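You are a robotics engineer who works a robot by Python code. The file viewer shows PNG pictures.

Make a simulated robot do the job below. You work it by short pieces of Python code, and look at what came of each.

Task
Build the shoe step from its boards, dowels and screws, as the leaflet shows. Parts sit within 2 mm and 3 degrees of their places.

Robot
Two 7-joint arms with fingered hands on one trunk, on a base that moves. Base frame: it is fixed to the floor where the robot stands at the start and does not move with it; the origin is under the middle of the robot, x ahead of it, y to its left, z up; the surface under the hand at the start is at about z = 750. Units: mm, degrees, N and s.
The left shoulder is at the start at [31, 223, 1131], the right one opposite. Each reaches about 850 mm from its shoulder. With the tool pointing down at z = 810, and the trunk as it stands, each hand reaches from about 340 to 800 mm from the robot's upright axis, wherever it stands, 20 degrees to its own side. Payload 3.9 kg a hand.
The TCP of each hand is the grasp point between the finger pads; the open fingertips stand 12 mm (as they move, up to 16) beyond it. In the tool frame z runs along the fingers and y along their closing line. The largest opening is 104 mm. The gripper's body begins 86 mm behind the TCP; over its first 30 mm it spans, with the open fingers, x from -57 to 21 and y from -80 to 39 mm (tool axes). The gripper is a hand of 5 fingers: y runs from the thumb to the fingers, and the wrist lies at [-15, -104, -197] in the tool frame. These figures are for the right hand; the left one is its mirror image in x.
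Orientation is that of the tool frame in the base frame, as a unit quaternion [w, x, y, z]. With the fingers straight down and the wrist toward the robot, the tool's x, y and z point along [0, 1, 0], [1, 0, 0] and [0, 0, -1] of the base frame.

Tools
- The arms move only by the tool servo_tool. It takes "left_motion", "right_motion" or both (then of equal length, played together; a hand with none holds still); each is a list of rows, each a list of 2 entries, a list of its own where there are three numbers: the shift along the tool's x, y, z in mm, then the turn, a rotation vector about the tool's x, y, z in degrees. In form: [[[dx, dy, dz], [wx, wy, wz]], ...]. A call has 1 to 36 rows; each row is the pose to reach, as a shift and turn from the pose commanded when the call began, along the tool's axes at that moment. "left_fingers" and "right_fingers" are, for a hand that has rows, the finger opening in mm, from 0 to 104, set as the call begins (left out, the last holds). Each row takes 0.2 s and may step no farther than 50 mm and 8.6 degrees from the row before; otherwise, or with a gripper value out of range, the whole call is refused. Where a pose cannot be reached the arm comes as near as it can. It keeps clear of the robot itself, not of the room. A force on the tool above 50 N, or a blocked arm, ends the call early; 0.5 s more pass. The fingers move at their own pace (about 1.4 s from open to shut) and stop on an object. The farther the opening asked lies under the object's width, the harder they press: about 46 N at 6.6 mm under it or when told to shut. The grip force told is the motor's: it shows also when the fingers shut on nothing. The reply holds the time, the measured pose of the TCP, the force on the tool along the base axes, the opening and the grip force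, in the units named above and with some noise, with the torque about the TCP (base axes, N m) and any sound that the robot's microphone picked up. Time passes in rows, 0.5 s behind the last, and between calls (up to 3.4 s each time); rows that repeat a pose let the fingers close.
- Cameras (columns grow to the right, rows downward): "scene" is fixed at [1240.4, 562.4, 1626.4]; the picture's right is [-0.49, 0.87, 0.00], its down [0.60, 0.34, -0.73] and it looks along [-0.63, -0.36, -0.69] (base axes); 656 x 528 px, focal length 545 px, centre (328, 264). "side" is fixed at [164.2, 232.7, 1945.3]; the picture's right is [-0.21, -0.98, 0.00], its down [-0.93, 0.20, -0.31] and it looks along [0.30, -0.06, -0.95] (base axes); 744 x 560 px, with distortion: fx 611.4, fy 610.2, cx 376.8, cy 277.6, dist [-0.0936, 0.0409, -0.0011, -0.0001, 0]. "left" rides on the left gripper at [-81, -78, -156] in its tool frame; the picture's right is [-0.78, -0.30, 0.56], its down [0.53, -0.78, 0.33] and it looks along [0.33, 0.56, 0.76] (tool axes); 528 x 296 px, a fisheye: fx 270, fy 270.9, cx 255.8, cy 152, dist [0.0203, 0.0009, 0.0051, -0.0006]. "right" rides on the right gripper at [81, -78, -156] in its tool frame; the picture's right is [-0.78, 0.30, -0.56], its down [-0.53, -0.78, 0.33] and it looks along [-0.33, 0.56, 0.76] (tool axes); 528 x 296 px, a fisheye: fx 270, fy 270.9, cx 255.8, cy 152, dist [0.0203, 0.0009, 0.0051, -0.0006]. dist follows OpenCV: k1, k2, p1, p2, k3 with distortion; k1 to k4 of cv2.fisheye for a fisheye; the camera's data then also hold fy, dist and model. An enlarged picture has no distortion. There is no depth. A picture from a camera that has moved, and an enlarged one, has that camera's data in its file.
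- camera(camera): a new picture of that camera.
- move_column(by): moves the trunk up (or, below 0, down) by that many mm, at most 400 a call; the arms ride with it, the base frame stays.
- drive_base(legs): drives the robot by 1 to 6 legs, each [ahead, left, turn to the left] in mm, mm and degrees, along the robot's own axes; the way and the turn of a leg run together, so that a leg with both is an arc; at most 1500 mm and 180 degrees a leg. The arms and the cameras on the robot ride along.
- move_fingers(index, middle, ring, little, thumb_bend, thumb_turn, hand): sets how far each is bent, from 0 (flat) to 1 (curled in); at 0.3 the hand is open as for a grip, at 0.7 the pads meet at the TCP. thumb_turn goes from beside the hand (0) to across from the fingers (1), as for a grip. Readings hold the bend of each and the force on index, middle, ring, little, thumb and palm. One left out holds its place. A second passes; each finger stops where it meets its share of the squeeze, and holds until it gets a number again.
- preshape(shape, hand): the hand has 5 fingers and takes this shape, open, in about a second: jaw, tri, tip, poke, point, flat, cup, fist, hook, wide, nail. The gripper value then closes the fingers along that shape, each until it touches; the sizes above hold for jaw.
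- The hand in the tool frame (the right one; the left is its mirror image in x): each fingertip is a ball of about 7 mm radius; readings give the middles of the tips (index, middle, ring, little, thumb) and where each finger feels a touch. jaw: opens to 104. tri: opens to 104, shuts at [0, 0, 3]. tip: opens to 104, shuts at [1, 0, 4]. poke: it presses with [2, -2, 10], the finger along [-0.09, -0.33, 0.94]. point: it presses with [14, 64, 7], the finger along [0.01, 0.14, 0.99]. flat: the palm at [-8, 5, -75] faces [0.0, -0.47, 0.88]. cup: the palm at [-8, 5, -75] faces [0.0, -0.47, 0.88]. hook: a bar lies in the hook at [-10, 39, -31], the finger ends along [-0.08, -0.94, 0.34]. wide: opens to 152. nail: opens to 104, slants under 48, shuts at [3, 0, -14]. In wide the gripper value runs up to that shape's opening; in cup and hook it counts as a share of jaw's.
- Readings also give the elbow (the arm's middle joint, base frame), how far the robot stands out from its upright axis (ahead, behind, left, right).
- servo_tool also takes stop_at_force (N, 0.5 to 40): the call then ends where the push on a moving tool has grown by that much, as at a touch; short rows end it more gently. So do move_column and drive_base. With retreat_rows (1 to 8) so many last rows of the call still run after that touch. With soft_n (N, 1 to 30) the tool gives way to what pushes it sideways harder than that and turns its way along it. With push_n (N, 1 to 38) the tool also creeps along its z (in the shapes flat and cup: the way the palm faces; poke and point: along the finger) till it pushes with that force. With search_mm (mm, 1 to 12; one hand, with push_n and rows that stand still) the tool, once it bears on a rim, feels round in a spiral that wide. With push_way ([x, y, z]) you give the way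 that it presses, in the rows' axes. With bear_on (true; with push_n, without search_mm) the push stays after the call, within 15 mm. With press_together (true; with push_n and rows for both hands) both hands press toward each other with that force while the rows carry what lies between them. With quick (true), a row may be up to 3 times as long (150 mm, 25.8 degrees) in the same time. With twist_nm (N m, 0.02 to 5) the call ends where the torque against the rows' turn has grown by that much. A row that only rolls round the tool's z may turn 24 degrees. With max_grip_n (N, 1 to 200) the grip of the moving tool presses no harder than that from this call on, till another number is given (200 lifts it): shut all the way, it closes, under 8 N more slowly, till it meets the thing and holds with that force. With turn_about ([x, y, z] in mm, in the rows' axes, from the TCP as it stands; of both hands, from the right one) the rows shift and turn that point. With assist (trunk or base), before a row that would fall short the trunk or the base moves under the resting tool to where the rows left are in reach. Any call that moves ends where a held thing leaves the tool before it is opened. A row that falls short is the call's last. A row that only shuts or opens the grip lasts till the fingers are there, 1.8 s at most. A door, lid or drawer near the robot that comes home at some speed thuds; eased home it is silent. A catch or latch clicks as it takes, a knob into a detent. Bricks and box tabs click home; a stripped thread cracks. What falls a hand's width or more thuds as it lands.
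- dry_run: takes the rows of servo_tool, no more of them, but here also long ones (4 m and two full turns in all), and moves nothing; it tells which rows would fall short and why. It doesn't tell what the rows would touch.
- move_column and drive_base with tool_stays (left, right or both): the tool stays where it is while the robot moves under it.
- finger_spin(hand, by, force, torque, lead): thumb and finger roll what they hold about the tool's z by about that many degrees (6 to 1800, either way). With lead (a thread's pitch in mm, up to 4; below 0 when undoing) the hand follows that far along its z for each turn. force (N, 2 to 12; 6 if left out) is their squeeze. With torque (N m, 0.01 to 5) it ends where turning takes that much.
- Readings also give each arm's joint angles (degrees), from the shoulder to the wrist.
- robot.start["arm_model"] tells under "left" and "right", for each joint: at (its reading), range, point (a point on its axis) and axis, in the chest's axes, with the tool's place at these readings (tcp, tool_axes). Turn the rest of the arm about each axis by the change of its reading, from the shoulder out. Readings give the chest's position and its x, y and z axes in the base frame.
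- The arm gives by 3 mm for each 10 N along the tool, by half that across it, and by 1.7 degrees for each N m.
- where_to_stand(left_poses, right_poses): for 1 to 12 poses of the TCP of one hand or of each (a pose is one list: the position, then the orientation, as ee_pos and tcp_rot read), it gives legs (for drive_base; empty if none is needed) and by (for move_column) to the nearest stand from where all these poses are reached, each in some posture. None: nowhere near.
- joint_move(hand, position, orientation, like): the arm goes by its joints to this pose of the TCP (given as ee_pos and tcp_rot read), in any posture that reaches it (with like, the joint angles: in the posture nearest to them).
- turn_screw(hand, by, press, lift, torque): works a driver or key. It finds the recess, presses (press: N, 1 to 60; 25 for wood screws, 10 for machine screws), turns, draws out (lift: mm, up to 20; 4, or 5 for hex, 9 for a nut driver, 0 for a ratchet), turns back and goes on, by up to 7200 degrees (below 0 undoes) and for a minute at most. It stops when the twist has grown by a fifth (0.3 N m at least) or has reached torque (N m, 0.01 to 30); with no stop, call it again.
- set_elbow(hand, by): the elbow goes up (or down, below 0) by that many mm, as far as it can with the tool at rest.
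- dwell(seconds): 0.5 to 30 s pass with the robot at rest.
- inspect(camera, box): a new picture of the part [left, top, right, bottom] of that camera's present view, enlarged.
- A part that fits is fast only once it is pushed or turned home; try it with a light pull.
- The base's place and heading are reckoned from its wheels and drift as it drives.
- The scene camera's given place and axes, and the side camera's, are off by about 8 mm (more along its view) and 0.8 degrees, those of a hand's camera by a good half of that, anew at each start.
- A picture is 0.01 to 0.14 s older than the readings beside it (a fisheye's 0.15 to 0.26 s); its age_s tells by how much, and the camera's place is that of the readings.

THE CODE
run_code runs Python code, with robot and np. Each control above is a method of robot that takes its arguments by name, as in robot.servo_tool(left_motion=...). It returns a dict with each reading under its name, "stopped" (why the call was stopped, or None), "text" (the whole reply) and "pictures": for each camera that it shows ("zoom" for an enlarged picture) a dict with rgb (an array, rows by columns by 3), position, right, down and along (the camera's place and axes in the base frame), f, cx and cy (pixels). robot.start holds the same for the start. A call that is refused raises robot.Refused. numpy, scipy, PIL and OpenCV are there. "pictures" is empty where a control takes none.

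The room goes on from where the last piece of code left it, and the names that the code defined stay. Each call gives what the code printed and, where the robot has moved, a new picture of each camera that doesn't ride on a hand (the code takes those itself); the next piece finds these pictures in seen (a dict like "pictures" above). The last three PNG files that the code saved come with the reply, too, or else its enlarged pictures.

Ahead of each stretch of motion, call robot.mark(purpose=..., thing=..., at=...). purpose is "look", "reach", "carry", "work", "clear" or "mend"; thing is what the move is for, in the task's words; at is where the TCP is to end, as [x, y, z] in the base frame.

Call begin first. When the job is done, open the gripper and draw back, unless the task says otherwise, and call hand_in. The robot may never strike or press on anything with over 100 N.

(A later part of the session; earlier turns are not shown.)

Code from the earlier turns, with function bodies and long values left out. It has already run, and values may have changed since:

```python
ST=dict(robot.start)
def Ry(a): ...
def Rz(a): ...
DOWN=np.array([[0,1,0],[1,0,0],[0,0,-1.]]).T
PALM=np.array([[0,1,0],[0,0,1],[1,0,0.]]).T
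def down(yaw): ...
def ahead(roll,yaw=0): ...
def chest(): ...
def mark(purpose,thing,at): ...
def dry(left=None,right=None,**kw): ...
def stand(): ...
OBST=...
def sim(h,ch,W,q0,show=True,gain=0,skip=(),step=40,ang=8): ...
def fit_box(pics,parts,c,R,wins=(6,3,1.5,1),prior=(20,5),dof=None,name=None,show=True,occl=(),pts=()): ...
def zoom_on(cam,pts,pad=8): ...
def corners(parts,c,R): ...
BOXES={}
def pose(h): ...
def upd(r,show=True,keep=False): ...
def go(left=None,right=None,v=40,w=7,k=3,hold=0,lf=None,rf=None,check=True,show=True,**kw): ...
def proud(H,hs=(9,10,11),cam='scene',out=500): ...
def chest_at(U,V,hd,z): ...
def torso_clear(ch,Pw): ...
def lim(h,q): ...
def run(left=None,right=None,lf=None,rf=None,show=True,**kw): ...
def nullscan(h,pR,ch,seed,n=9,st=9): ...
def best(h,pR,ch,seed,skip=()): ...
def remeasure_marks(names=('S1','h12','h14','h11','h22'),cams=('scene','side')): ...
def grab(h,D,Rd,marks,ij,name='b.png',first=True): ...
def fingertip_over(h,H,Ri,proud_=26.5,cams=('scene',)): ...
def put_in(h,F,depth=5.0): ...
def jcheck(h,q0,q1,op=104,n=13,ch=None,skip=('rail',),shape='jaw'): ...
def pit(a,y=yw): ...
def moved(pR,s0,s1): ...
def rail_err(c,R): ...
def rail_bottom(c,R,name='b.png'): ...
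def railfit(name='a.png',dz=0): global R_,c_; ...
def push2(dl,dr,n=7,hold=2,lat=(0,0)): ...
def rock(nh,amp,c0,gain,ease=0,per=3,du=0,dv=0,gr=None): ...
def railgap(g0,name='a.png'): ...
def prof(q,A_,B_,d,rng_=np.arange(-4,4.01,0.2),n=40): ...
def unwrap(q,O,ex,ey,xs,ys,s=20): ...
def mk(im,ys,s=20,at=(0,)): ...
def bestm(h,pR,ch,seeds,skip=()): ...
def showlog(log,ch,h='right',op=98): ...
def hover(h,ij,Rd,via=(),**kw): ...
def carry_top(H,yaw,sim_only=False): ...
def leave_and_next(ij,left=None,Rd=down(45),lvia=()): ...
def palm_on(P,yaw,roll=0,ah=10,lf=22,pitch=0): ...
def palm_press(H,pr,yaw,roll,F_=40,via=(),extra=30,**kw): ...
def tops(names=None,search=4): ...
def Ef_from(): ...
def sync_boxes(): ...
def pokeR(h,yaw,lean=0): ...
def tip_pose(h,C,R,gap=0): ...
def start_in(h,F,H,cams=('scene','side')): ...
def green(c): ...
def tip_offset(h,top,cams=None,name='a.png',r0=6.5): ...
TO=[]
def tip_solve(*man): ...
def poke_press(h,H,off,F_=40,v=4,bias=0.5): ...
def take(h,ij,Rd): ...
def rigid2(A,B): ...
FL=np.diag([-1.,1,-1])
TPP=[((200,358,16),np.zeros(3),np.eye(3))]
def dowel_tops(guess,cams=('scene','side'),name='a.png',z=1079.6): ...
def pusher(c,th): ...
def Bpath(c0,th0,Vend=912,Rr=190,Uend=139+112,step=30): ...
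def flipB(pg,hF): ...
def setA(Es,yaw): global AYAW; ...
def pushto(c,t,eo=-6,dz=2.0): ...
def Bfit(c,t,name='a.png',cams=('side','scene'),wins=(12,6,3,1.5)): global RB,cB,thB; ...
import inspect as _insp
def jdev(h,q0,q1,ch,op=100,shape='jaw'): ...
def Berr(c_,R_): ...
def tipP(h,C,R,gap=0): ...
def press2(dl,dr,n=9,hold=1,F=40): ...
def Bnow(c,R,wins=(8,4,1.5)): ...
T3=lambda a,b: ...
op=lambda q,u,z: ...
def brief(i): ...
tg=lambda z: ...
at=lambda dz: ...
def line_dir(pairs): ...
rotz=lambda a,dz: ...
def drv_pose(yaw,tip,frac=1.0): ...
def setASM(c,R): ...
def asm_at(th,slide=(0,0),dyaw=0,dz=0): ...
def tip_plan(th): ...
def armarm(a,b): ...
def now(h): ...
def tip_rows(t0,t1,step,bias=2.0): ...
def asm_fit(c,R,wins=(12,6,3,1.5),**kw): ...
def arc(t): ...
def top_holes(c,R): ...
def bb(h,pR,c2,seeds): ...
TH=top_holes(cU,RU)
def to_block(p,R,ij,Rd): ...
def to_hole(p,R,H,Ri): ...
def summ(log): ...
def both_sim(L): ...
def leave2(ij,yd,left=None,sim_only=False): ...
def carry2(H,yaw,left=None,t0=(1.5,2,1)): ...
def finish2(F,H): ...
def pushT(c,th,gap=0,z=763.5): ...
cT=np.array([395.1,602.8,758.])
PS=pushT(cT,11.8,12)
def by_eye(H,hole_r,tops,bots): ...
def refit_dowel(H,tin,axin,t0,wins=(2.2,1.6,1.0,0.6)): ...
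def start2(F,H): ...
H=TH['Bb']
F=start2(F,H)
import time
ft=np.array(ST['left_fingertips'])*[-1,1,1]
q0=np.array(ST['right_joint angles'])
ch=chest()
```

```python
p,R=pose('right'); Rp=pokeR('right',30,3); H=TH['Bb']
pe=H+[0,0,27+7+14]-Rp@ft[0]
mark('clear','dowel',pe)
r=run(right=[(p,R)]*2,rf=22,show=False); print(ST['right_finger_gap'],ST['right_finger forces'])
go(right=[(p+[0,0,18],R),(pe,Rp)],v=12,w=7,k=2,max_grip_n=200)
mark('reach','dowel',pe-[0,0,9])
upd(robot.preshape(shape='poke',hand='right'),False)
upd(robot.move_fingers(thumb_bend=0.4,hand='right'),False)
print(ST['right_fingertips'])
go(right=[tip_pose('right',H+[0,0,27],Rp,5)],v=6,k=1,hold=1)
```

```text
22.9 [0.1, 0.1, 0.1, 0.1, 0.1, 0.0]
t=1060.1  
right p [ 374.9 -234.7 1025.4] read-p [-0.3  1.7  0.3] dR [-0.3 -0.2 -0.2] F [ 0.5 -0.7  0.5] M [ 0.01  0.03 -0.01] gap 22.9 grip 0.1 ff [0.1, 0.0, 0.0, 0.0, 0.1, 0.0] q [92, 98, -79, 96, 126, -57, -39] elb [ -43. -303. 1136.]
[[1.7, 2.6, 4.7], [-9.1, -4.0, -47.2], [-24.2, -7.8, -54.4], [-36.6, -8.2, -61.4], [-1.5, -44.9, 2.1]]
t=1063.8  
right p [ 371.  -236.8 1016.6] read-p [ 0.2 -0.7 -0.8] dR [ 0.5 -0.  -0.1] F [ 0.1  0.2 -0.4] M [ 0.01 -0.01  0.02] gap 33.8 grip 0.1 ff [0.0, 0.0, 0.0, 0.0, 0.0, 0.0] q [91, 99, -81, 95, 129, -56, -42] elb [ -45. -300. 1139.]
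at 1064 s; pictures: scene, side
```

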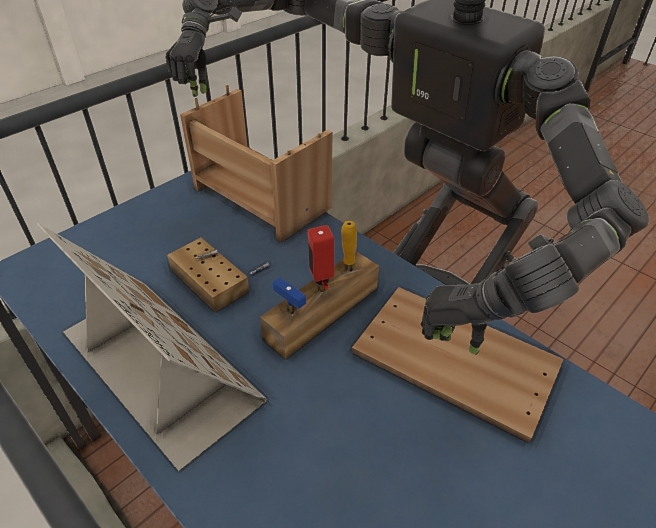

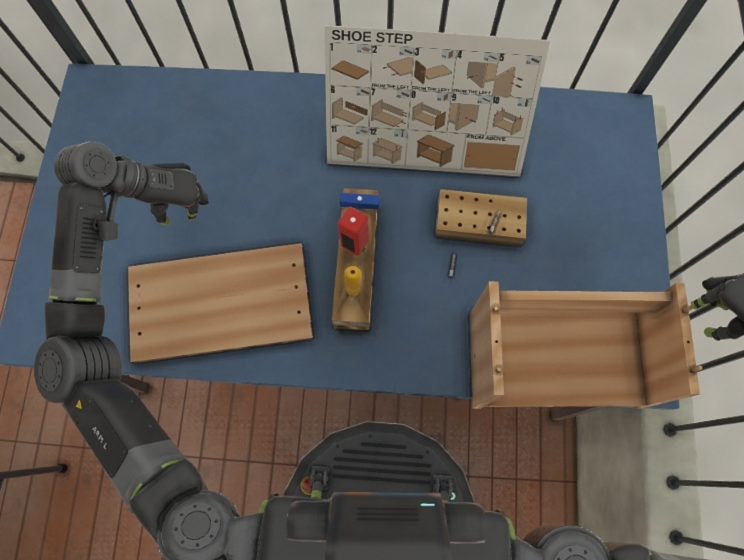

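```python
import inspect as _i
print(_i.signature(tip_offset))
off=tip_offset('right',H)
```

```text
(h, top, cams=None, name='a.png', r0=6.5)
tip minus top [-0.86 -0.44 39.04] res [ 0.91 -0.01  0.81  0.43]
at 1064 s; pictures: a.png
```

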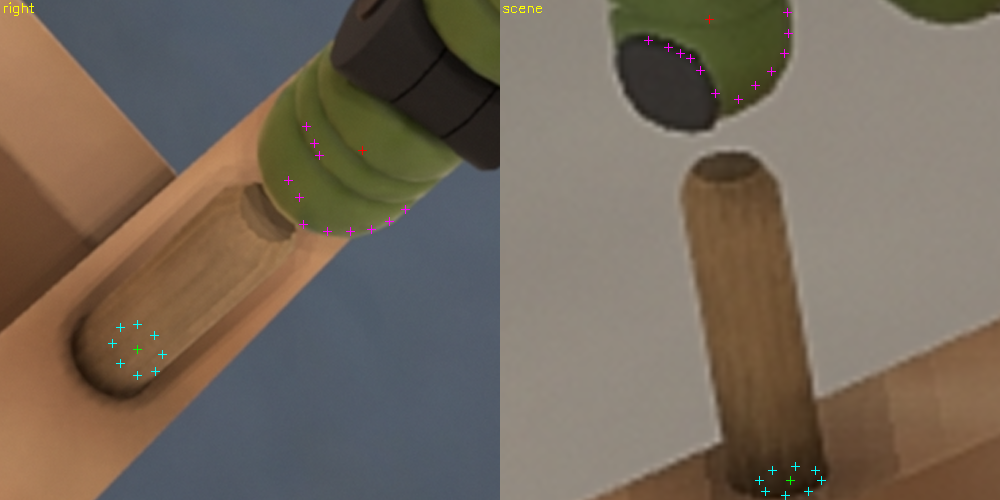

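```python
off=tip_offset('right',H+[0,0,27])
```

```text
tip minus top [ 3.48  2.18 12.18] res [-1.04  0.01 -0.83 -0.44]
at 1064 s; pictures: a.png
```

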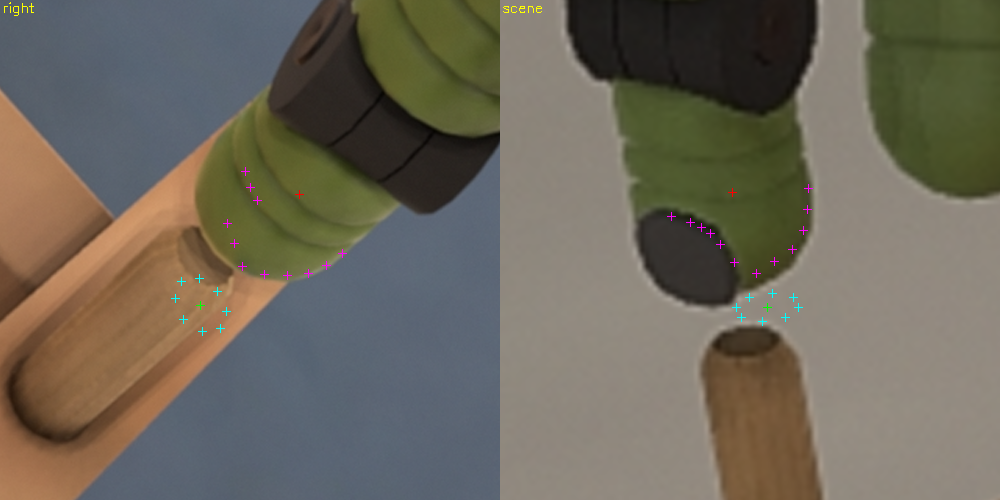

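```python
def tip_man(cs,us):
    for i in range(len(cs)):
        TO[i][1]=TO[i][3]+(np.array([cs[i][0]%500,cs[i][1]])-249.5)*TO[i][4]
    return tip_solve(*us)
print('auto c'); tip_solve((206,256),(747,342))
off=tip_man([(281,195),(724,217)],[(206,256),(747,342)])
```

```text
auto c
tip minus top [-0.79 -0.71 12.61] res [-0.79  0.01 -0.65 -0.34]
tip minus top [ 0.18 -0.17 10.75] res [-0.19  0.   -0.15 -0.08]
at 1064 s; pictures: none, as the robot has not moved
```

```python
poke_press('right',H,off,bias=0.7)
```

```text
t=1067.4 STOPPED: stopped in row 16 (right hand): the force on the tool changed by as much as was asked; the commanded pose now lies on the row's line, as far along as the tool got {'right_touch': [[2.1, -0.4, 8.2], None, None, None, None], 'stopped in row 16 (right hand)': "the force on the tool changed by as much as was asked; the commanded pose now lies on the row's line, as far along as the tool got"}
right p [ 374.1 -239.9  992.4] read-p [0. 0. 0.] dR [0. 0. 0.] F [-0.3 -0.2  5. ] M [-0.   -0.02 -0.03] gap 33.7 grip 1.9 ff [4.9, 0.1, 0.0, 0.1, 0.0, 0.0] q [89, 100, -84, 96, 133, -50, -48] elb [ -53. -302. 1138.]
above seated -2.2 [1.7, 2.6, 4.7] [[2.1, -0.4, 8.2], None, None, None, None]
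at 1067 s; pictures: scene, side, a.png
```

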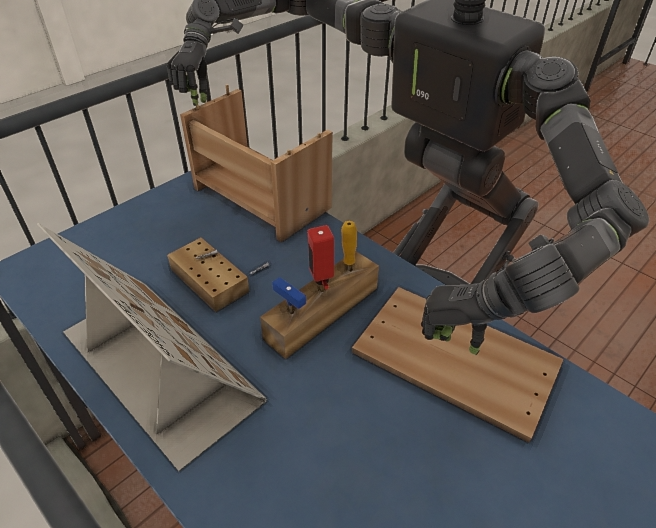

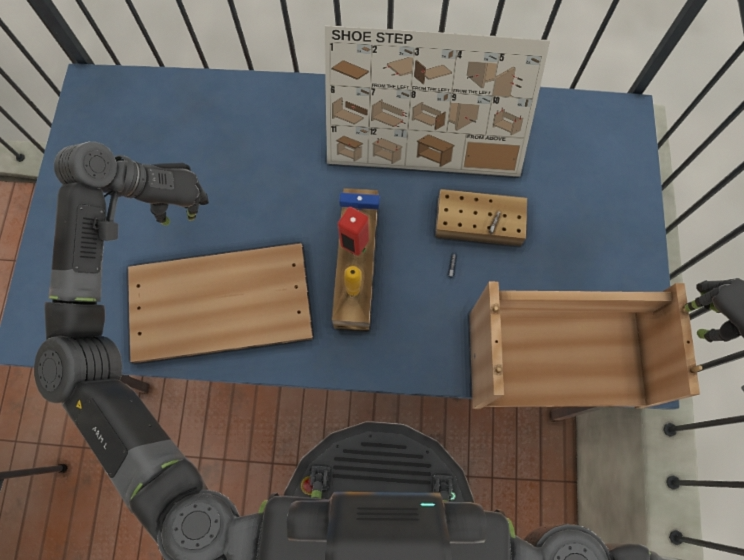

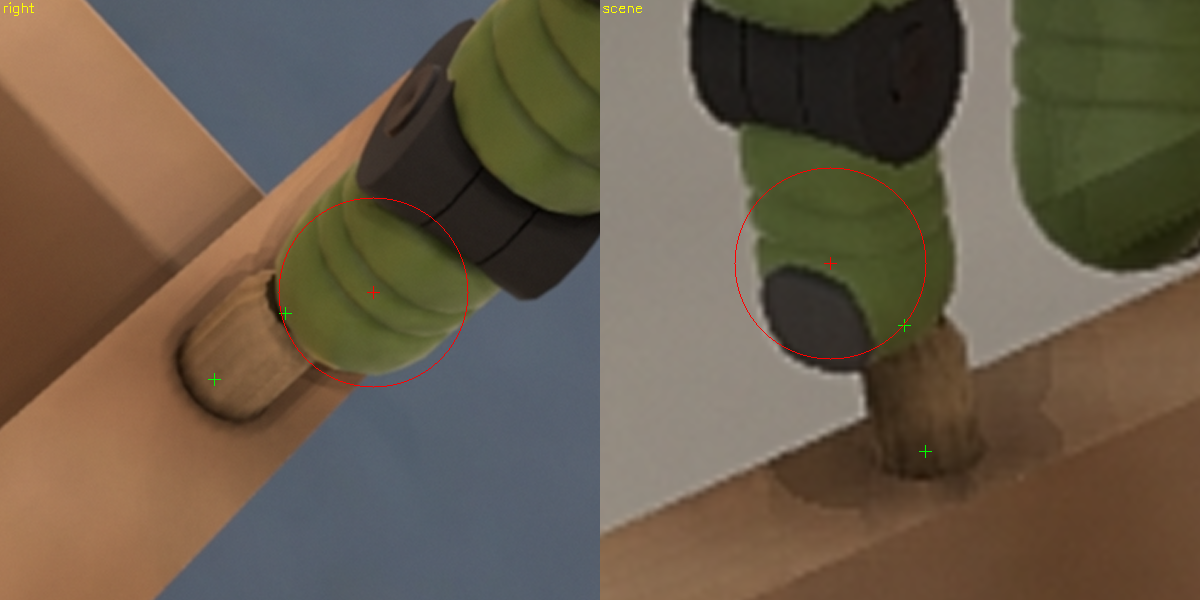

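```python
p,R=pose('right'); H=TH['Bf']; pe=tip_pose('right',H+[0,0,27],Rp,6)
mark('reach','dowel',pe[0])
go(right=[(p+[-4,0,34],Rp),(pe[0]+[25,0,12],Rp),pe],v=22,k=2,hold=1)
im=proud(TH['Bb']); 
off=tip_offset('right',H+[0,0,27])
from PIL import Image
Image.fromarray(im).save('b.png')
```

```text
t=1069.3  
right p [ 271.1 -242.1 1017.6] read-p [ 0.9  1.  -3. ] dR [0.1 0.2 0.2] F [ 0.1 -0.5 -1. ] M [-0.04  0.02  0.  ] gap 34.2 grip 0.1 ff [0.0, 0.0, 0.0, 0.0, 0.0, 0.0] q [91, 116, -81, 107, 134, -59, -48] elb [-143. -274. 1146.]
tip minus top [ 0.79  2.29 12.79] res [-1.23 -0.03 -1.02 -0.54]
at 1069 s; pictures: scene, side, a.png, b.png
```

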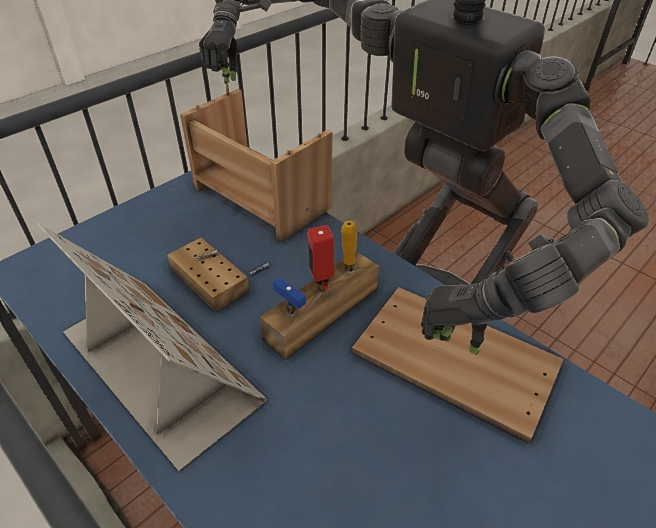

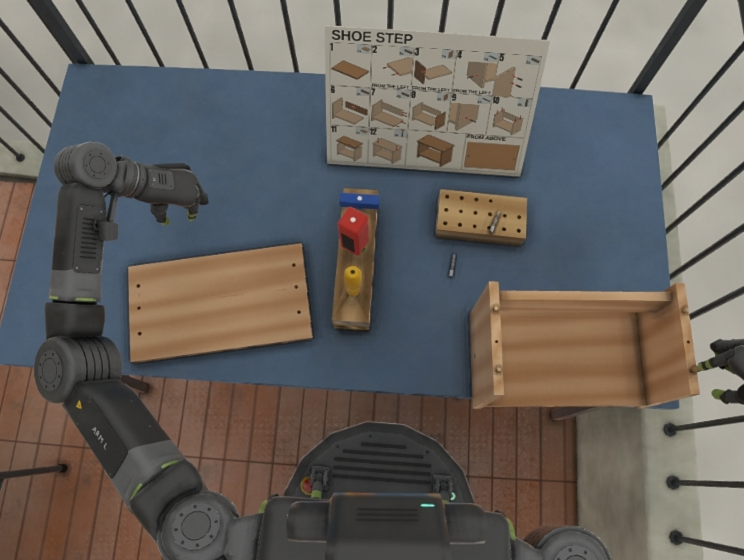

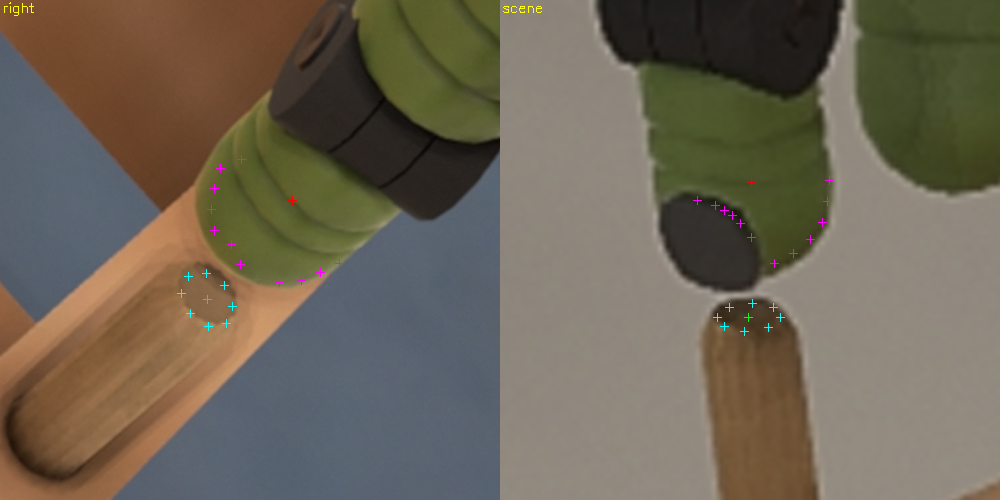

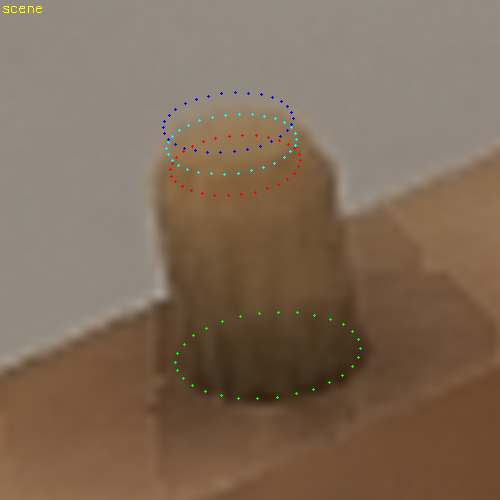

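```python
off=tip_man([(282,201),(746,202)],[(208,295),(749,315)])
assert np.linalg.norm(off[:2])<4
poke_press('right',H,off,bias=0.7)
```

```text
tip minus top [ 1.39  2.41 11.13] res [-0.97 -0.02 -0.8  -0.42]
t=1072.7 STOPPED: stopped in row 14 (right hand): the force on the tool changed by as much as was asked; the commanded pose now lies on the row's line, as far along as the tool got {'right_touch': [[2.3, 1.9, 9.6], None, None, None, None], 'stopped in row 14 (right hand)': "the force on the tool changed by as much as was asked; the commanded pose now lies on the row's line, as far along as the tool got"}
right p [ 271.1 -246.3  991.9] read-p [0. 0. 0.] dR [0. 0. 0.] F [-0.   0.1  2.3] M [ 0.02 -0.03 -0.01] gap 34.3 grip 1.3 ff [2.5, 0.0, 0.1, 0.1, 0.0, 0.1] q [92, 117, -87, 106, 136, -55, -53] elb [-147. -274. 1140.]
above seated -2.7 [1.7, 2.6, 4.7] [[2.3, 1.9, 9.6], None, None, None, None]
at 1073 s; pictures: scene, side, a.png
```

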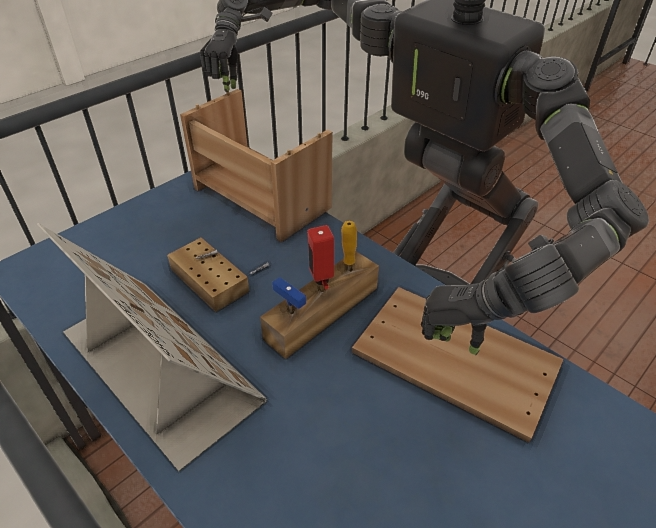

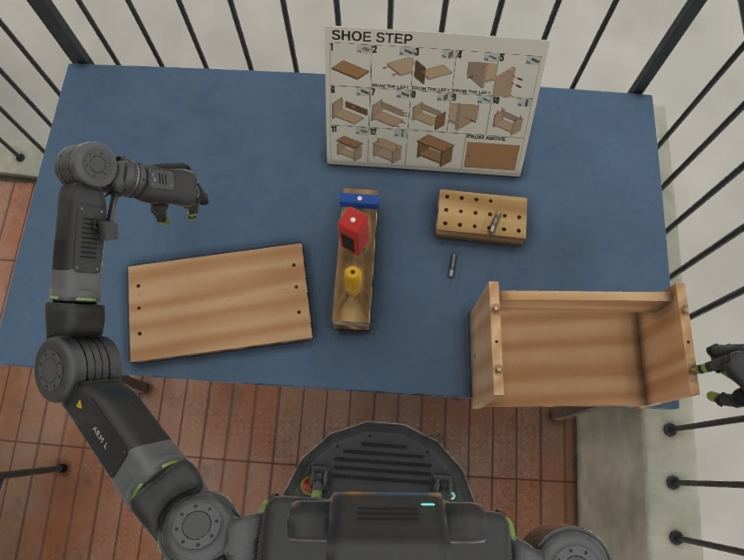

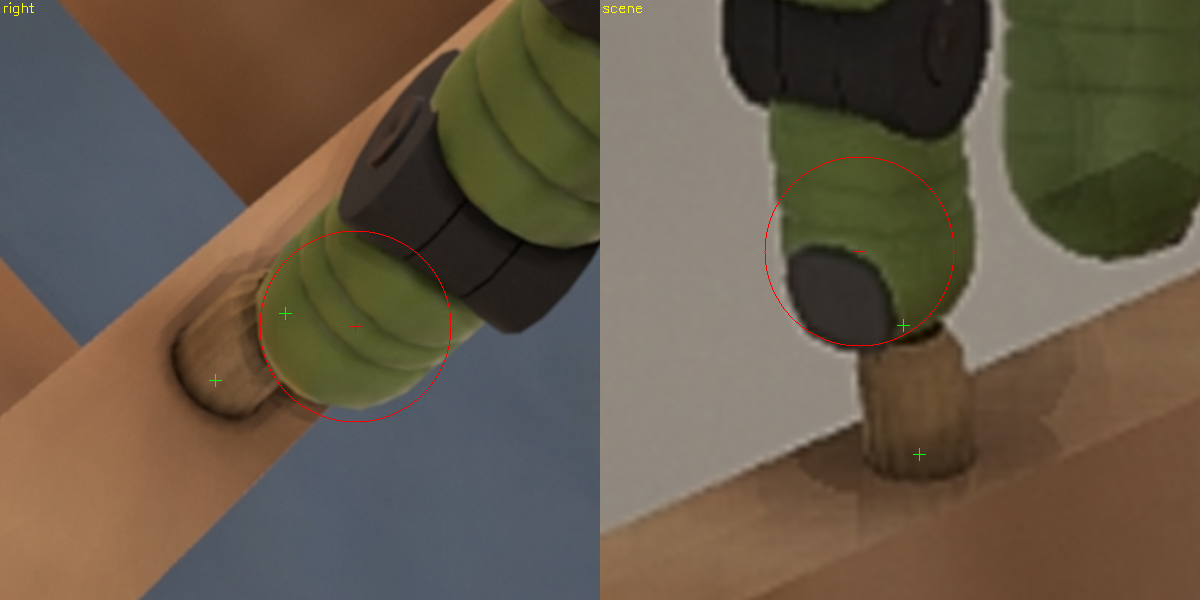

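```python
OBST.pop('dBf',None)
Image.fromarray(np.hstack([proud(TH[k]) for k in ('Bf','Af','Ab')])).save('b.png')
print(PS, cT, TPP)
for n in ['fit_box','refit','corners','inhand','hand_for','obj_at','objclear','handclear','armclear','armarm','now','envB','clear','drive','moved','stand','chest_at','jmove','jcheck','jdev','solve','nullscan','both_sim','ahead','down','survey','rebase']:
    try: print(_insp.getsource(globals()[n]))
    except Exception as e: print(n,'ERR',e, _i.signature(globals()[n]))
print(BOXES.keys() if isinstance(BOXES,dict) else BOXES, OBST)
```

```text
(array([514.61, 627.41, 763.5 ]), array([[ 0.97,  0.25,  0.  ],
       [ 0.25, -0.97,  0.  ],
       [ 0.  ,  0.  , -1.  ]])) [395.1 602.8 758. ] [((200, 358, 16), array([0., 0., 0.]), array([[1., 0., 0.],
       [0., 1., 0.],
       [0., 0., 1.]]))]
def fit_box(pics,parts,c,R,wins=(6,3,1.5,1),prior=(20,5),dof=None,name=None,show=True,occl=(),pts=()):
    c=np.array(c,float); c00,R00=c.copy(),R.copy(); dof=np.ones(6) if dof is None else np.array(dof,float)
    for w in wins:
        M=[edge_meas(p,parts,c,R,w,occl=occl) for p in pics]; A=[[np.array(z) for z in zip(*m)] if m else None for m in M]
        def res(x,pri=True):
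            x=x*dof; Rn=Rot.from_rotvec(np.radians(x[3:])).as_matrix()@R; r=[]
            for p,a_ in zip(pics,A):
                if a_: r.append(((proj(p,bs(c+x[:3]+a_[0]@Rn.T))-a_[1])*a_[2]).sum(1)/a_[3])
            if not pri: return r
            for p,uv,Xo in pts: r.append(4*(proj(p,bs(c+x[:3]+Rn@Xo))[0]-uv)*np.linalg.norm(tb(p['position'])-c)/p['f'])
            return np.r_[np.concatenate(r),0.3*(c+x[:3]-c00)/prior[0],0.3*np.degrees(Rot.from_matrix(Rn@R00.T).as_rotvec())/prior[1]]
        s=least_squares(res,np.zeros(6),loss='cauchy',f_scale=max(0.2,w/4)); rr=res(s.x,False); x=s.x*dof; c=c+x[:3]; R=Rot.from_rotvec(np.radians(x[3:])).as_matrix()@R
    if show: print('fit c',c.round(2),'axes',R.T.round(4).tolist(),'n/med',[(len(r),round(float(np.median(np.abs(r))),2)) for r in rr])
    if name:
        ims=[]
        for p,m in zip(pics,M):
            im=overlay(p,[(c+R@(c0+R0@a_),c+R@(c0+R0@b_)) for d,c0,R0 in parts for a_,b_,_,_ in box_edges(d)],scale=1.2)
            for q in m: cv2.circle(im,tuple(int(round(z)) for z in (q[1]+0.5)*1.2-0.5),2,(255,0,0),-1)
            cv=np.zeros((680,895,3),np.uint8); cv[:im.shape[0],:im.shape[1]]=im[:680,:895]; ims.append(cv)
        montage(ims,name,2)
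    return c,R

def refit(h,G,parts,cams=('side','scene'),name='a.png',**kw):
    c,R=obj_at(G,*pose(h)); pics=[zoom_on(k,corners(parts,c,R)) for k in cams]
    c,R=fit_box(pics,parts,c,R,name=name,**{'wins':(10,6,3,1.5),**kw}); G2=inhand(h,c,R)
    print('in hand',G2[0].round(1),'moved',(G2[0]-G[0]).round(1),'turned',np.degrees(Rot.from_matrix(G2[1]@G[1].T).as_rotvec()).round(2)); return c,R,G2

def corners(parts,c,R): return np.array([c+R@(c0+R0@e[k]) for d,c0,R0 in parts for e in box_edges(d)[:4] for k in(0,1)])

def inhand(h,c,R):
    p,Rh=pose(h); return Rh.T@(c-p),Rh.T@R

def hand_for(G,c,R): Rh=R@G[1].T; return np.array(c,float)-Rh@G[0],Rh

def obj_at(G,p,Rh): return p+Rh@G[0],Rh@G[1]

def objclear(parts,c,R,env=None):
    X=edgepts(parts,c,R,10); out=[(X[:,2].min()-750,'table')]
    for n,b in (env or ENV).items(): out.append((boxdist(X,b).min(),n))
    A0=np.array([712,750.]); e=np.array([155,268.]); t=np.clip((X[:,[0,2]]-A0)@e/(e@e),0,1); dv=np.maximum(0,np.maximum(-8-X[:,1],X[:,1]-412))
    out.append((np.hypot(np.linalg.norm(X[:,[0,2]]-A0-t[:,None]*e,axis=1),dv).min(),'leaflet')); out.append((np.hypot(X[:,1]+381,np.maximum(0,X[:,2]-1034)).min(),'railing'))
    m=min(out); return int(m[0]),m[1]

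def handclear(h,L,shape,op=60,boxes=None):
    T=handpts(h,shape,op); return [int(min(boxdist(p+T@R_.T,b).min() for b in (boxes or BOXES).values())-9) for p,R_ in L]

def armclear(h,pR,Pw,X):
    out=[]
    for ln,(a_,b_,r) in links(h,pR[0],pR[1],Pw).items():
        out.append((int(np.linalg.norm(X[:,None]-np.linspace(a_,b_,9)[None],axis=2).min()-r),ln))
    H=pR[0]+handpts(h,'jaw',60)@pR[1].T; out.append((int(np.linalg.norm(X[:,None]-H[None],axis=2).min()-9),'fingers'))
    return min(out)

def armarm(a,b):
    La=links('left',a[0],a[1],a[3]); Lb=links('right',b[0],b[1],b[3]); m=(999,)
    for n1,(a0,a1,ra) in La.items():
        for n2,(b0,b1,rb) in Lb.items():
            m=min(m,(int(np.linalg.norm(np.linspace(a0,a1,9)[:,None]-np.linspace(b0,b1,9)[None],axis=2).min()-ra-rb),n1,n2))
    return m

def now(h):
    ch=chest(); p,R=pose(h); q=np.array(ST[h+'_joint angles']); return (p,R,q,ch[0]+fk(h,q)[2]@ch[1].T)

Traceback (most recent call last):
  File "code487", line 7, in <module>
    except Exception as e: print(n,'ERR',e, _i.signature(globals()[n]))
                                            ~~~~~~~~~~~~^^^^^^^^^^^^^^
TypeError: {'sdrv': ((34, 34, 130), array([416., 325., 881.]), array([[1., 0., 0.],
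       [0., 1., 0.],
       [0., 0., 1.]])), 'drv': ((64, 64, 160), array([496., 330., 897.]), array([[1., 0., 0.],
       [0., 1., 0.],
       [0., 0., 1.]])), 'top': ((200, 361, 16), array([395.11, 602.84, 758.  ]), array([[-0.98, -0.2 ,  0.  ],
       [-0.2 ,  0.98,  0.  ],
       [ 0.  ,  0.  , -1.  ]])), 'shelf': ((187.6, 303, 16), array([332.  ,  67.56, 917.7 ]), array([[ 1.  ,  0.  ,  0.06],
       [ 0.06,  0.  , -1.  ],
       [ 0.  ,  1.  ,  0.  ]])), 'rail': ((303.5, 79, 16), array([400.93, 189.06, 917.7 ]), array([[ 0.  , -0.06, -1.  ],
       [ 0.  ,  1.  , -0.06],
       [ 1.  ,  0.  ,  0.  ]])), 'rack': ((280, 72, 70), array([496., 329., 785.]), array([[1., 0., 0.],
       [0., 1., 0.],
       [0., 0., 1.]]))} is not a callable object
at 1073 s; pictures: b.png
```

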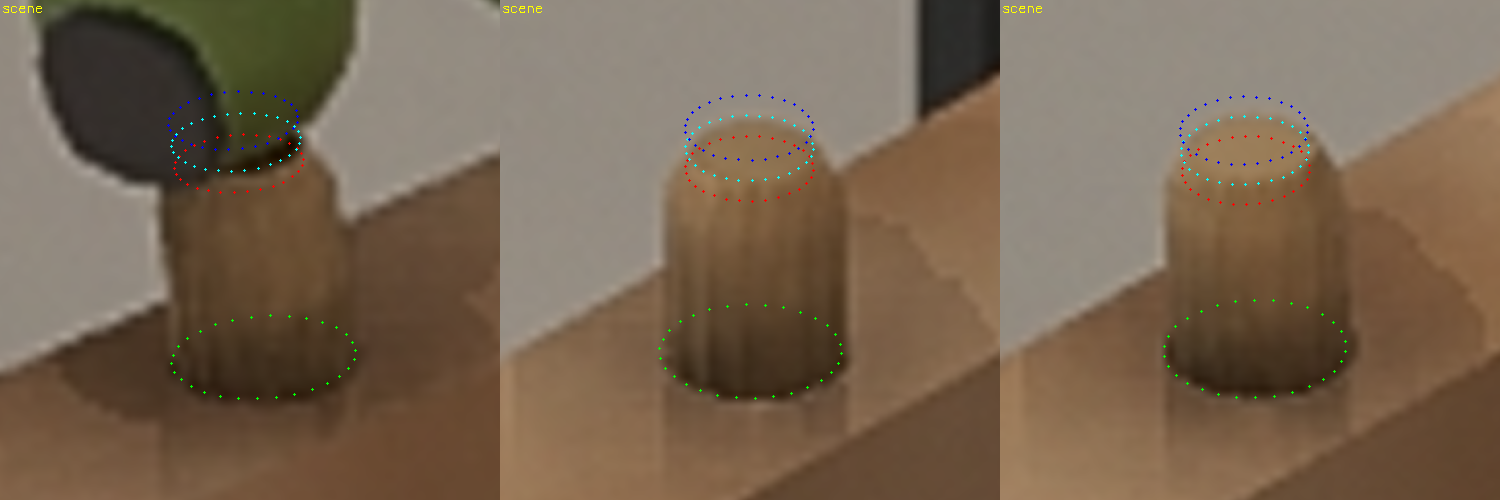

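```python
TPP=[((200,361,16),np.zeros(3),np.eye(3))]
cT2,RT2=fit_box([zoom_on(k,corners(TPP,cT,Rz(11.8)@FL)) for k in('side','scene')],TPP,cT,Rz(11.8)@FL,name='a.png',wins=(4,2,1),dof=[1,1,0,0,0,1])
print(np.degrees(np.arctan2(-RT2[0,1],RT2[1,1])))
print(FL, PALM, DOWN, chest(), stand())
ch1=chest_at(-145,270,0,1135)
qL=np.array([-25,11,44,103,70,-56,120.])
for yw in (-12,0):
  for (U,V,Z) in [(200,350,1000),(200,400,950),(230,380,1000),(200,330,920)]:
    R0=ahead(180,yw); p0=np.array([216,585,755.])
    W=[(p0,R0),(p0+[-5,0,30],Ry(-4)@R0),((p0+[U,V,Z])/2+[-20,30,0],Ry(-45)@R0),(np.array([U,V,Z],float),Ry(-90)@R0)]
    q,log=sim('left',ch1,W,qL,show=False,gain=0)
    print(yw,U,V,Z,summ(log)[0],min(lim('left',l[2]) for l in log),summ(log)[2:],min(torso_clear(ch1,l[3]) for l in log),log[0][2].round(0))
    print('    right',best('right',(np.array([U,V,Z+76.]),down(0)),ch1,np.array([91,60,-60,90,100,-70,-30.])))
```

```text
fit c [395.18 602.85 758.  ] axes [[-0.979, -0.2041, 0.0], [-0.2041, 0.979, 0.0], [0.0, 0.0, -1.0]] n/med [(292, 0.18), (240, 0.32)]
11.776586495908294
[[-1.  0.  0.]
 [ 0.  1.  0.]
 [ 0.  0. -1.]] [[0. 0. 1.]
 [1. 0. 0.]
 [0. 1. 0.]] [[ 0.  1.  0.]
 [ 1.  0.  0.]
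 [ 0.  0. -1.]] (array([ -52.6 ,  249.06, 1136.9 ]), array([[ 1.  ,  0.01,  0.07],
       [-0.01,  1.  , -0.  ],
       [-0.07, -0.  ,  1.  ]])) (array([-39.42, 247.6 ]), np.float64(-0.2908273445786166))
-12 200 350 1000 (66, 'hand', 'table') 3 (np.float64(0.0), [-17, -20, -6, 107, 147, -56, 0], array([-206.,  380.,  837.])) -52 [-26.  -3.  28. 129.  48. -55. 135.]
    right (54, 27, 115, (242, 'hand', 'sdrv'), [135, 4, -95, 113, 91, -84, 108], [137.0, 43.0, 1343.0])
-12 200 400 950 (55, 'hand', 'table') 3 (np.float64(0.0), [-14, -20, 7, 100, 146, -66, 7], array([-194.,  383.,  833.])) -52 [-26.  -3.  28. 129.  48. -55. 135.]
    right (34, 17, 105, (213, 'hand', 'sdrv'), [127, -6, -97, 107, 84, -85, 113], [158.0, 101.0, 1307.0])
-12 230 380 1000 (63, 'hand', 'table') 3 (np.float64(0.0), [-11, -20, 1, 105, 145, -56, 7], array([-175.,  381.,  829.])) -52 [-26.  -3.  28. 129.  48. -55. 135.]
    right (44, 22, 143, (225, 'hand', 'sdrv'), [132, 0, -96, 103, 89, -84, 103], [146.0, 68.0, 1330.0])
-12 200 330 920 (39, 'hand', 'table') 3 (np.float64(0.0), [-13, -20, -3, 89, 151, -69, -7], array([-187.,  381.,  832.])) -52 [-26.  -3.  28. 129.  48. -55. 135.]
    right (46, 23, 107, (190, 'hand', 'sdrv'), [139, 1, -111, 121, 86, -67, 120], [121.0, 63.0, 1359.0])
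0 200 350 1000 (65, 'hand', 'table') 7 (np.float64(0.0), [-2, 9, -40, 104, 30, 60, 131], array([-135.,  531.,  806.])) -48 [-25. -14.  27. 132.  34. -51. 141.]
    right (54, 27, 115, (242, 'hand', 'sdrv'), [135, 4, -95, 113, 91, -84, 108], [137.0, 43.0, 1343.0])
0 200 400 950 (56, 'hand', 'table') 8 (np.float64(0.0), [-4, 14, -36, 97, 30, 68, 140], array([-143.,  562.,  812.])) -43 [-25. -14.  27. 132.  34. -51. 141.]
    right (34, 17, 105, (213, 'hand', 'sdrv'), [127, -6, -97, 107, 84, -85, 113], [158.0, 101.0, 1307.0])
0 230 380 1000 (63, 'hand', 'table') 7 (np.float64(0.0), [1, 12, -36, 102, 33, 59, 135], array([-116.,  549.,  808.])) -46 [-25. -14.  27. 132.  34. -51. 141.]
    right (44, 22, 143, (225, 'hand', 'sdrv'), [132, 0, -96, 103, 89, -84, 103], [146.0, 68.0, 1330.0])
0 200 330 920 (39, 'hand', 'table') 7 (np.float64(0.0), [0, 5, -42, 85, 26, 74, 137], array([-123.,  509.,  804.])) -48 [-25. -14.  27. 132.  34. -51. 141.]
    right (46, 23, 107, (190, 'hand', 'sdrv'), [139, 1, -111, 121, 86, -67, 120], [121.0, 63.0, 1359.0])
at 1073 s; pictures: a.png
```

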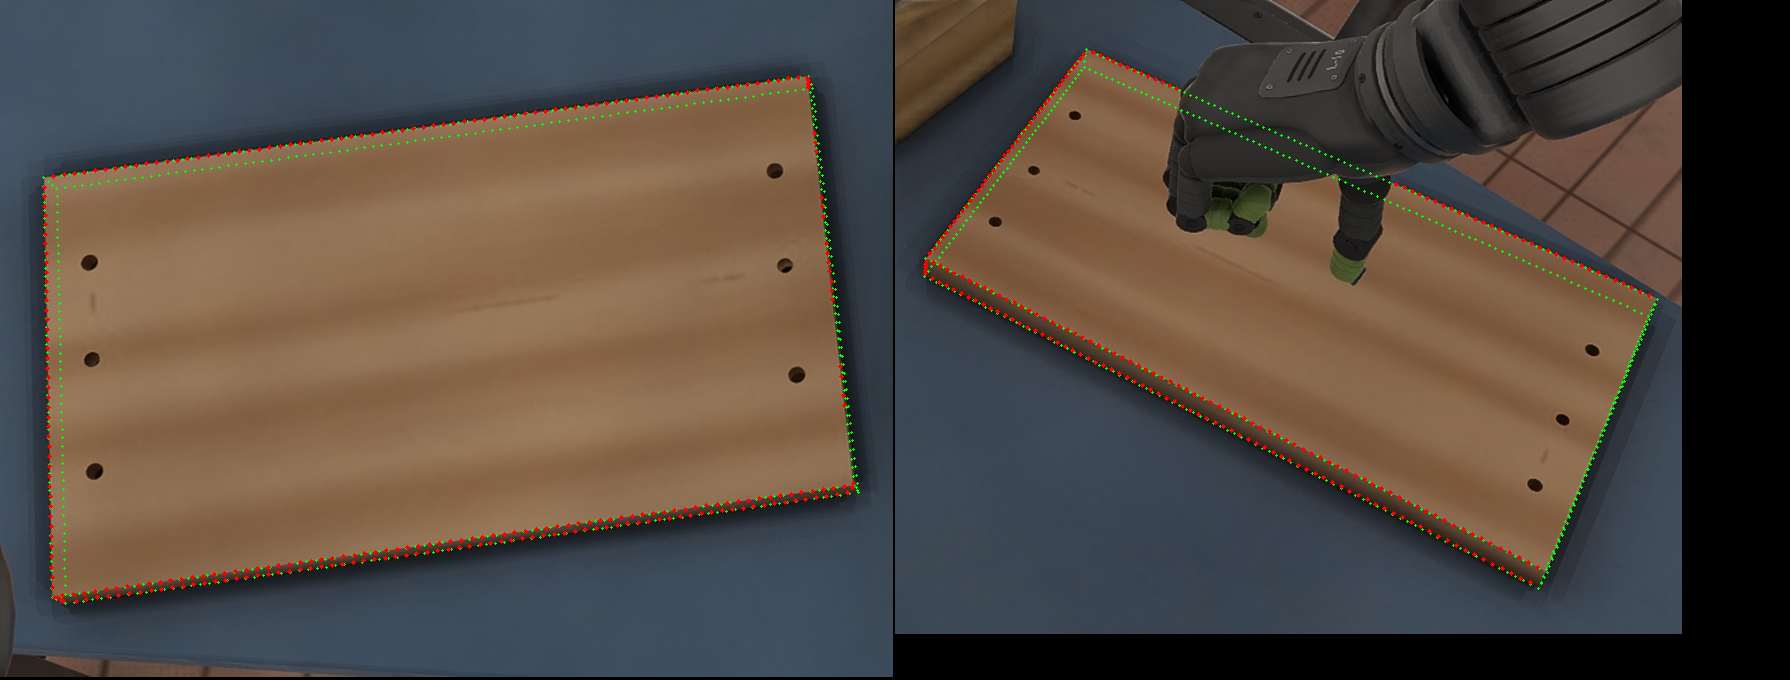

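```python
Hc=np.mean([TH[k] for k in('Af','Ab','Bf','Bb')],axis=0); RF=Rz(3.04); cF=Hc+RF@[5,0,8]; print(cF, np.linalg.norm(TH['Af']-TH['Bf']))
pF=cF+RF@[-35,0,3]
for st in [(-145,270,0),(-180,270,0),(-210,270,0),(-180,230,0),(-180,310,0),(-210,230,0)]:
    ch1=chest_at(*st,1135); print(st)
    for yw in (-12,0):
        print('  grip',yw,best('left',(np.array([216,585,755.]),ahead(180,yw)),ch1,qL))
    for sd in ([-5,10,-38,100,30,62,135],[-17,-10,-6,107,147,-56,0]):
        print('  up',best('left',(np.array([200,st[1]+100,980.]),Ry(-90)@ahead(180,0)),ch1,np.array(sd,float)))
    for yw in (3,-10):
        print('  place',yw,best('right',(pF+[0,0,15],ahead(0,yw)),ch1,np.array([0,20,0,110,0,30,0.]),skip=('A','B','shelf','rail')))
```

```text
[319.8  -75.97 982.  ] 319.4999530118662
(-145, 270, 0)
  grip -12 (36, 18, 152, (60, 'hand', 'table'), [-30, 12, 17, 125, 41, -44, 153], [-280.0, 570.0, 859.0])
  grip 0 (30, 15, 48, (59, 'hand', 'table'), [-26, -6, 20, 128, 27, -48, 153], [-265.0, 465.0, 841.0])
  up (78, 39, 84, (77, 'wrist', 'table'), [11, 23, -59, 101, 50, 76, 119], [-67.0, 607.0, 827.0])
  up (-7, 3, -7, (77, 'wrist', 'table'), [-16, -20, -8, 101, 161, -60, -4], [-202.0, 379.0, 837.0])
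  place 3 (46, 23, 259, (72, 'elbow', 'handrail'), [-22, 61, -7, 121, 75, 57, -33], [-168.0, -239.0, 981.0])
  place -10 (38, 19, 221, (119, 'elbow', 'handrail'), [-18, 51, -9, 125, 80, 56, -53], [-175.0, -205.0, 931.0])
(-180, 270, 0)
  grip -12 (44, 22, 107, (60, 'hand', 'table'), [-20, 4, 21, 122, 40, -54, 145], [-269.0, 525.0, 827.0])
  grip 0 (32, 16, 48, (59, 'hand', 'table'), [-19, -6, 20, 125, 23, -51, 154], [-264.0, 466.0, 825.0])
  up (80, 40, 110, (77, 'wrist', 'table'), [16, 22, -58, 97, 52, 75, 121], [-78.0, 599.0, 829.0])
  up (-7, 3, -7, (77, 'wrist', 'table'), [-9, -20, -6, 97, 161, -58, -3], [-203.0, 379.0, 828.0])
  place 3 (54, 27, 278, (60, 'elbow', 'handrail'), [-7, 66, -22, 116, 81, 61, -34], [-158.0, -250.0, 993.0])
  place -10 (48, 24, 240, (103, 'elbow', 'handrail'), [-6, 55, -19, 120, 86, 60, -54], [-165.0, -219.0, 940.0])
(-210, 270, 0)
  grip -12 (50, 25, 107, (60, 'hand', 'table'), [-15, 4, 21, 118, 38, -56, 146], [-267.0, 524.0, 817.0])
  grip 0 (32, 16, 48, (59, 'hand', 'table'), [-14, -6, 20, 121, 21, -53, 155], [-262.0, 465.0, 815.0])
  up (80, 40, 124, (77, 'wrist', 'table'), [20, 20, -58, 92, 54, 74, 123], [-87.0, 592.0, 833.0])
  up (-99,)
  place 3 (64, 32, 292, (58, 'elbow', 'handrail'), [8, 68, -35, 112, 85, 62, -34], [-155.0, -251.0, 997.0])
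  place -10 (56, 28, 253, (114, 'elbow', 'balusters'), [1, 53, -22, 115, 87, 57, -54], [-172.0, -211.0, 929.0])
(-180, 230, 0)
  grip -12 (50, 25, 134, (60, 'hand', 'table'), [-20, 9, 26, 118, 47, -54, 142], [-265.0, 511.0, 830.0])
  grip 0 (40, 20, 69, (59, 'hand', 'table'), [-18, -3, 26, 122, 31, -53, 150], [-256.0, 447.0, 821.0])
  up (80, 40, 110, (77, 'wrist', 'table'), [16, 22, -58, 97, 52, 75, 121], [-78.0, 559.0, 829.0])
  up (-7, 3, -7, (77, 'wrist', 'table'), [-9, -20, -6, 97, 161, -58, -3], [-203.0, 339.0, 828.0])
  place 3 (48, 24, 246, (49, 'elbow', 'handrail'), [-4, 59, -23, 119, 80, 56, -42], [-157.0, -270.0, 956.0])
  place -10 (44, 22, 210, (89, 'elbow', 'balusters'), [-2, 49, -24, 122, 85, 58, -62], [-157.0, -236.0, 912.0])
(-180, 310, 0)
  grip -12 (38, 19, 83, (60, 'hand', 'table'), [-21, 0, 16, 124, 32, -52, 148], [-273.0, 541.0, 827.0])
  grip 0 (26, 13, 29, (59, 'hand', 'table'), [-21, -9, 13, 126, 15, -49, 158], [-271.0, 485.0, 830.0])
  up (80, 40, 110, (77, 'wrist', 'table'), [16, 22, -58, 97, 52, 75, 121], [-78.0, 639.0, 829.0])
  up (-7, 3, -7, (77, 'wrist', 'table'), [-9, -20, -6, 97, 161, -58, -3], [-203.0, 419.0, 828.0])
  place 3 (62, 31, 311, (86, 'elbow', 'handrail'), [-10, 72, -20, 112, 82, 65, -27], [-158.0, -223.0, 1025.0])
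  place -10 (54, 27, 272, (114, 'elbow', 'handrail'), [-10, 62, -16, 117, 87, 63, -47], [-170.0, -198.0, 971.0])
(-210, 230, 0)
  grip -12 (56, 28, 134, (60, 'hand', 'table'), [-14, 9, 25, 115, 45, -56, 143], [-263.0, 511.0, 819.0])
  grip 0 (40, 20, 69, (59, 'hand', 'table'), [-12, -3, 25, 119, 28, -55, 151], [-254.0, 446.0, 812.0])
  up (80, 40, 124, (77, 'wrist', 'table'), [20, 20, -58, 92, 54, 74, 123], [-87.0, 552.0, 833.0])
  up (-99,)
  place 3 (58, 29, 259, (62, 'elbow', 'handrail'), [3, 57, -26, 115, 80, 53, -41], [-165.0, -262.0, 944.0])
  place -10 (52, 26, 225, (98, 'elbow', 'balusters'), [4, 47, -25, 117, 86, 55, -61], [-164.0, -227.0, 902.0])
at 1073 s; pictures: none, as the robot has not moved
```

```python
ch1=chest_at(-190,255,0,1135); res=[]
t0=time.time()
for U in (170,230):
  for V in (260,340):
    for Z in (930,1000):
      for yw in (0,20):
        for pt in (90,):
            RL=Rz(yw)@Ry(-pt)@ahead(180,0); pL=np.array([U,V,Z],float); pR_=pL+RL@[0,0,76]; RR=Rz(yw)@Ry(90-pt)@down(0)
            a=best('left',(pL,RL),ch1,np.array([16,22,-58,97,52,75,121.])); b=best('right',(pR_,RR),ch1,np.array([91,60,-60,90,100,-70,-30.]))
            print(U,V,Z,yw,pt,'L',a[0],a[3:],'R',b[0],b[3:])
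print(time.time()-t0)
print([j['range'] for j in robot.start['arm_model']['right']['joints']] if 'joints' in robot.start['arm_model']['right'] else robot.start['arm_model']['right'].keys())
```

```text
170 260 930 0 90 L 58 ((71, 'hand', 'table'), [17, 7, -64, 78, 46, 83, 121], [-82.0, 497.0, 814.0]) R 34 ((156, 'hand', 'A'), [140, 11, -114, 127, 83, -67, 115], [72.0, -15.0, 1359.0])
170 260 930 20 90 L 38 ((67, 'hand', 'table'), [20, 1, -66, 71, 51, 95, 104], [-65.0, 464.0, 818.0]) R 28 ((158, 'hand', 'A'), [133, 21, -111, 130, 76, -62, 95], [87.0, -67.0, 1324.0])
170 260 1000 0 90 L 68 ((113, 'wrist', 'table'), [25, 12, -73, 93, 59, 80, 106], [-40.0, 528.0, 830.0]) R 42 ((202, 'hand', 'A'), [142, 17, -104, 122, 93, -75, 104], [59.0, -44.0, 1364.0])
170 260 1000 20 90 L 54 ((105, 'wrist', 'table'), [22, 4, -67, 87, 55, 88, 93], [-52.0, 484.0, 822.0]) R 38 ((204, 'hand', 'A'), [144, 23, -109, 125, 92, -60, 84], [45.0, -77.0, 1364.0])
170 340 930 0 90 L 70 ((71, 'hand', 'table'), [8, 15, -52, 87, 40, 77, 130], [-126.0, 546.0, 812.0]) R 48 ((220, 'hand', 'sdrv'), [123, 2, -99, 114, 79, -85, 113], [128.0, 41.0, 1288.0])
170 340 930 20 90 L 56 ((67, 'hand', 'table'), [10, 9, -52, 82, 44, 87, 113], [-115.0, 512.0, 808.0]) R 50 ((216, 'hand', 'sdrv'), [135, 5, -110, 118, 80, -60, 99], [94.0, 20.0, 1339.0])
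170 340 1000 0 90 L 82 ((113, 'wrist', 'table'), [14, 21, -59, 102, 52, 73, 116], [-95.0, 581.0, 827.0]) R 52 ((260, 'hand', 'A'), [133, 4, -96, 110, 90, -84, 106], [96.0, 30.0, 1337.0])
170 340 1000 20 90 L 62 ((105, 'wrist', 'table'), [11, 12, -52, 97, 48, 78, 103], [-110.0, 528.0, 811.0]) R 60 ((260, 'hand', 'sdrv'), [136, 10, -99, 114, 89, -68, 88], [87.0, -4.0, 1345.0])
230 260 930 0 90 L 37 ((27, 'wrist', 'table'), [29, 6, -72, 69, 59, 88, 122], [-15.0, 492.0, 837.0]) R 52 ((151, 'hand', 'A'), [118, 19, -99, 117, 72, -84, 100], [132.0, -54.0, 1254.0])
230 260 930 20 90 L 28 ((18, 'wrist', 'table'), [27, -2, -65, 60, 57, 95, 110], [-24.0, 446.0, 835.0]) R 48 ((154, 'hand', 'A'), [102, 26, -84, 119, 65, -84, 75], [141.0, -92.0, 1176.0])
230 260 1000 0 90 L 64 ((65, 'wrist', 'table'), [32, 10, -71, 84, 63, 80, 112], [-5.0, 515.0, 845.0]) R 62 ((198, 'hand', 'A'), [128, 19, -97, 113, 84, -84, 94], [106.0, -56.0, 1303.0])
230 260 1000 20 90 L 48 ((56, 'wrist', 'table'), [29, 2, -65, 77, 60, 87, 99], [-14.0, 470.0, 838.0]) R 58 ((201, 'hand', 'A'), [112, 25, -82, 115, 77, -85, 71], [129.0, -89.0, 1229.0])
230 340 930 0 90 L 37 ((27, 'wrist', 'table'), [16, 12, -51, 78, 44, 77, 134], [-80.0, 531.0, 818.0]) R 54 ((172, 'hand', 'sdrv'), [118, 4, -99, 105, 75, -84, 103], [141.0, 28.0, 1262.0])
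230 340 930 20 90 L 28 ((18, 'wrist', 'table'), [18, 6, -51, 73, 49, 86, 116], [-68.0, 497.0, 817.0]) R 68 ((168, 'hand', 'sdrv'), [113, 11, -95, 109, 70, -76, 83], [149.0, -11.0, 1234.0])
230 340 1000 0 90 L 75 ((65, 'wrist', 'table'), [22, 19, -58, 93, 56, 72, 120], [-53.0, 568.0, 834.0]) R 54 ((223, 'hand', 'sdrv'), [128, 5, -97, 101, 85, -83, 97], [115.0, 25.0, 1312.0])
230 340 1000 20 90 L 64 ((56, 'wrist', 'table'), [19, 9, -51, 88, 52, 77, 107], [-65.0, 516.0, 820.0]) R 68 ((220, 'hand', 'sdrv'), [122, 11, -93, 104, 81, -76, 77], [127.0, -12.0, 1284.0])
5.847679138183594
dict_keys(['at', 'range', 'point', 'axis', 'slides', 'tcp', 'tool_axes'])
at 1073 s; pictures: none, as the robot has not moved
```

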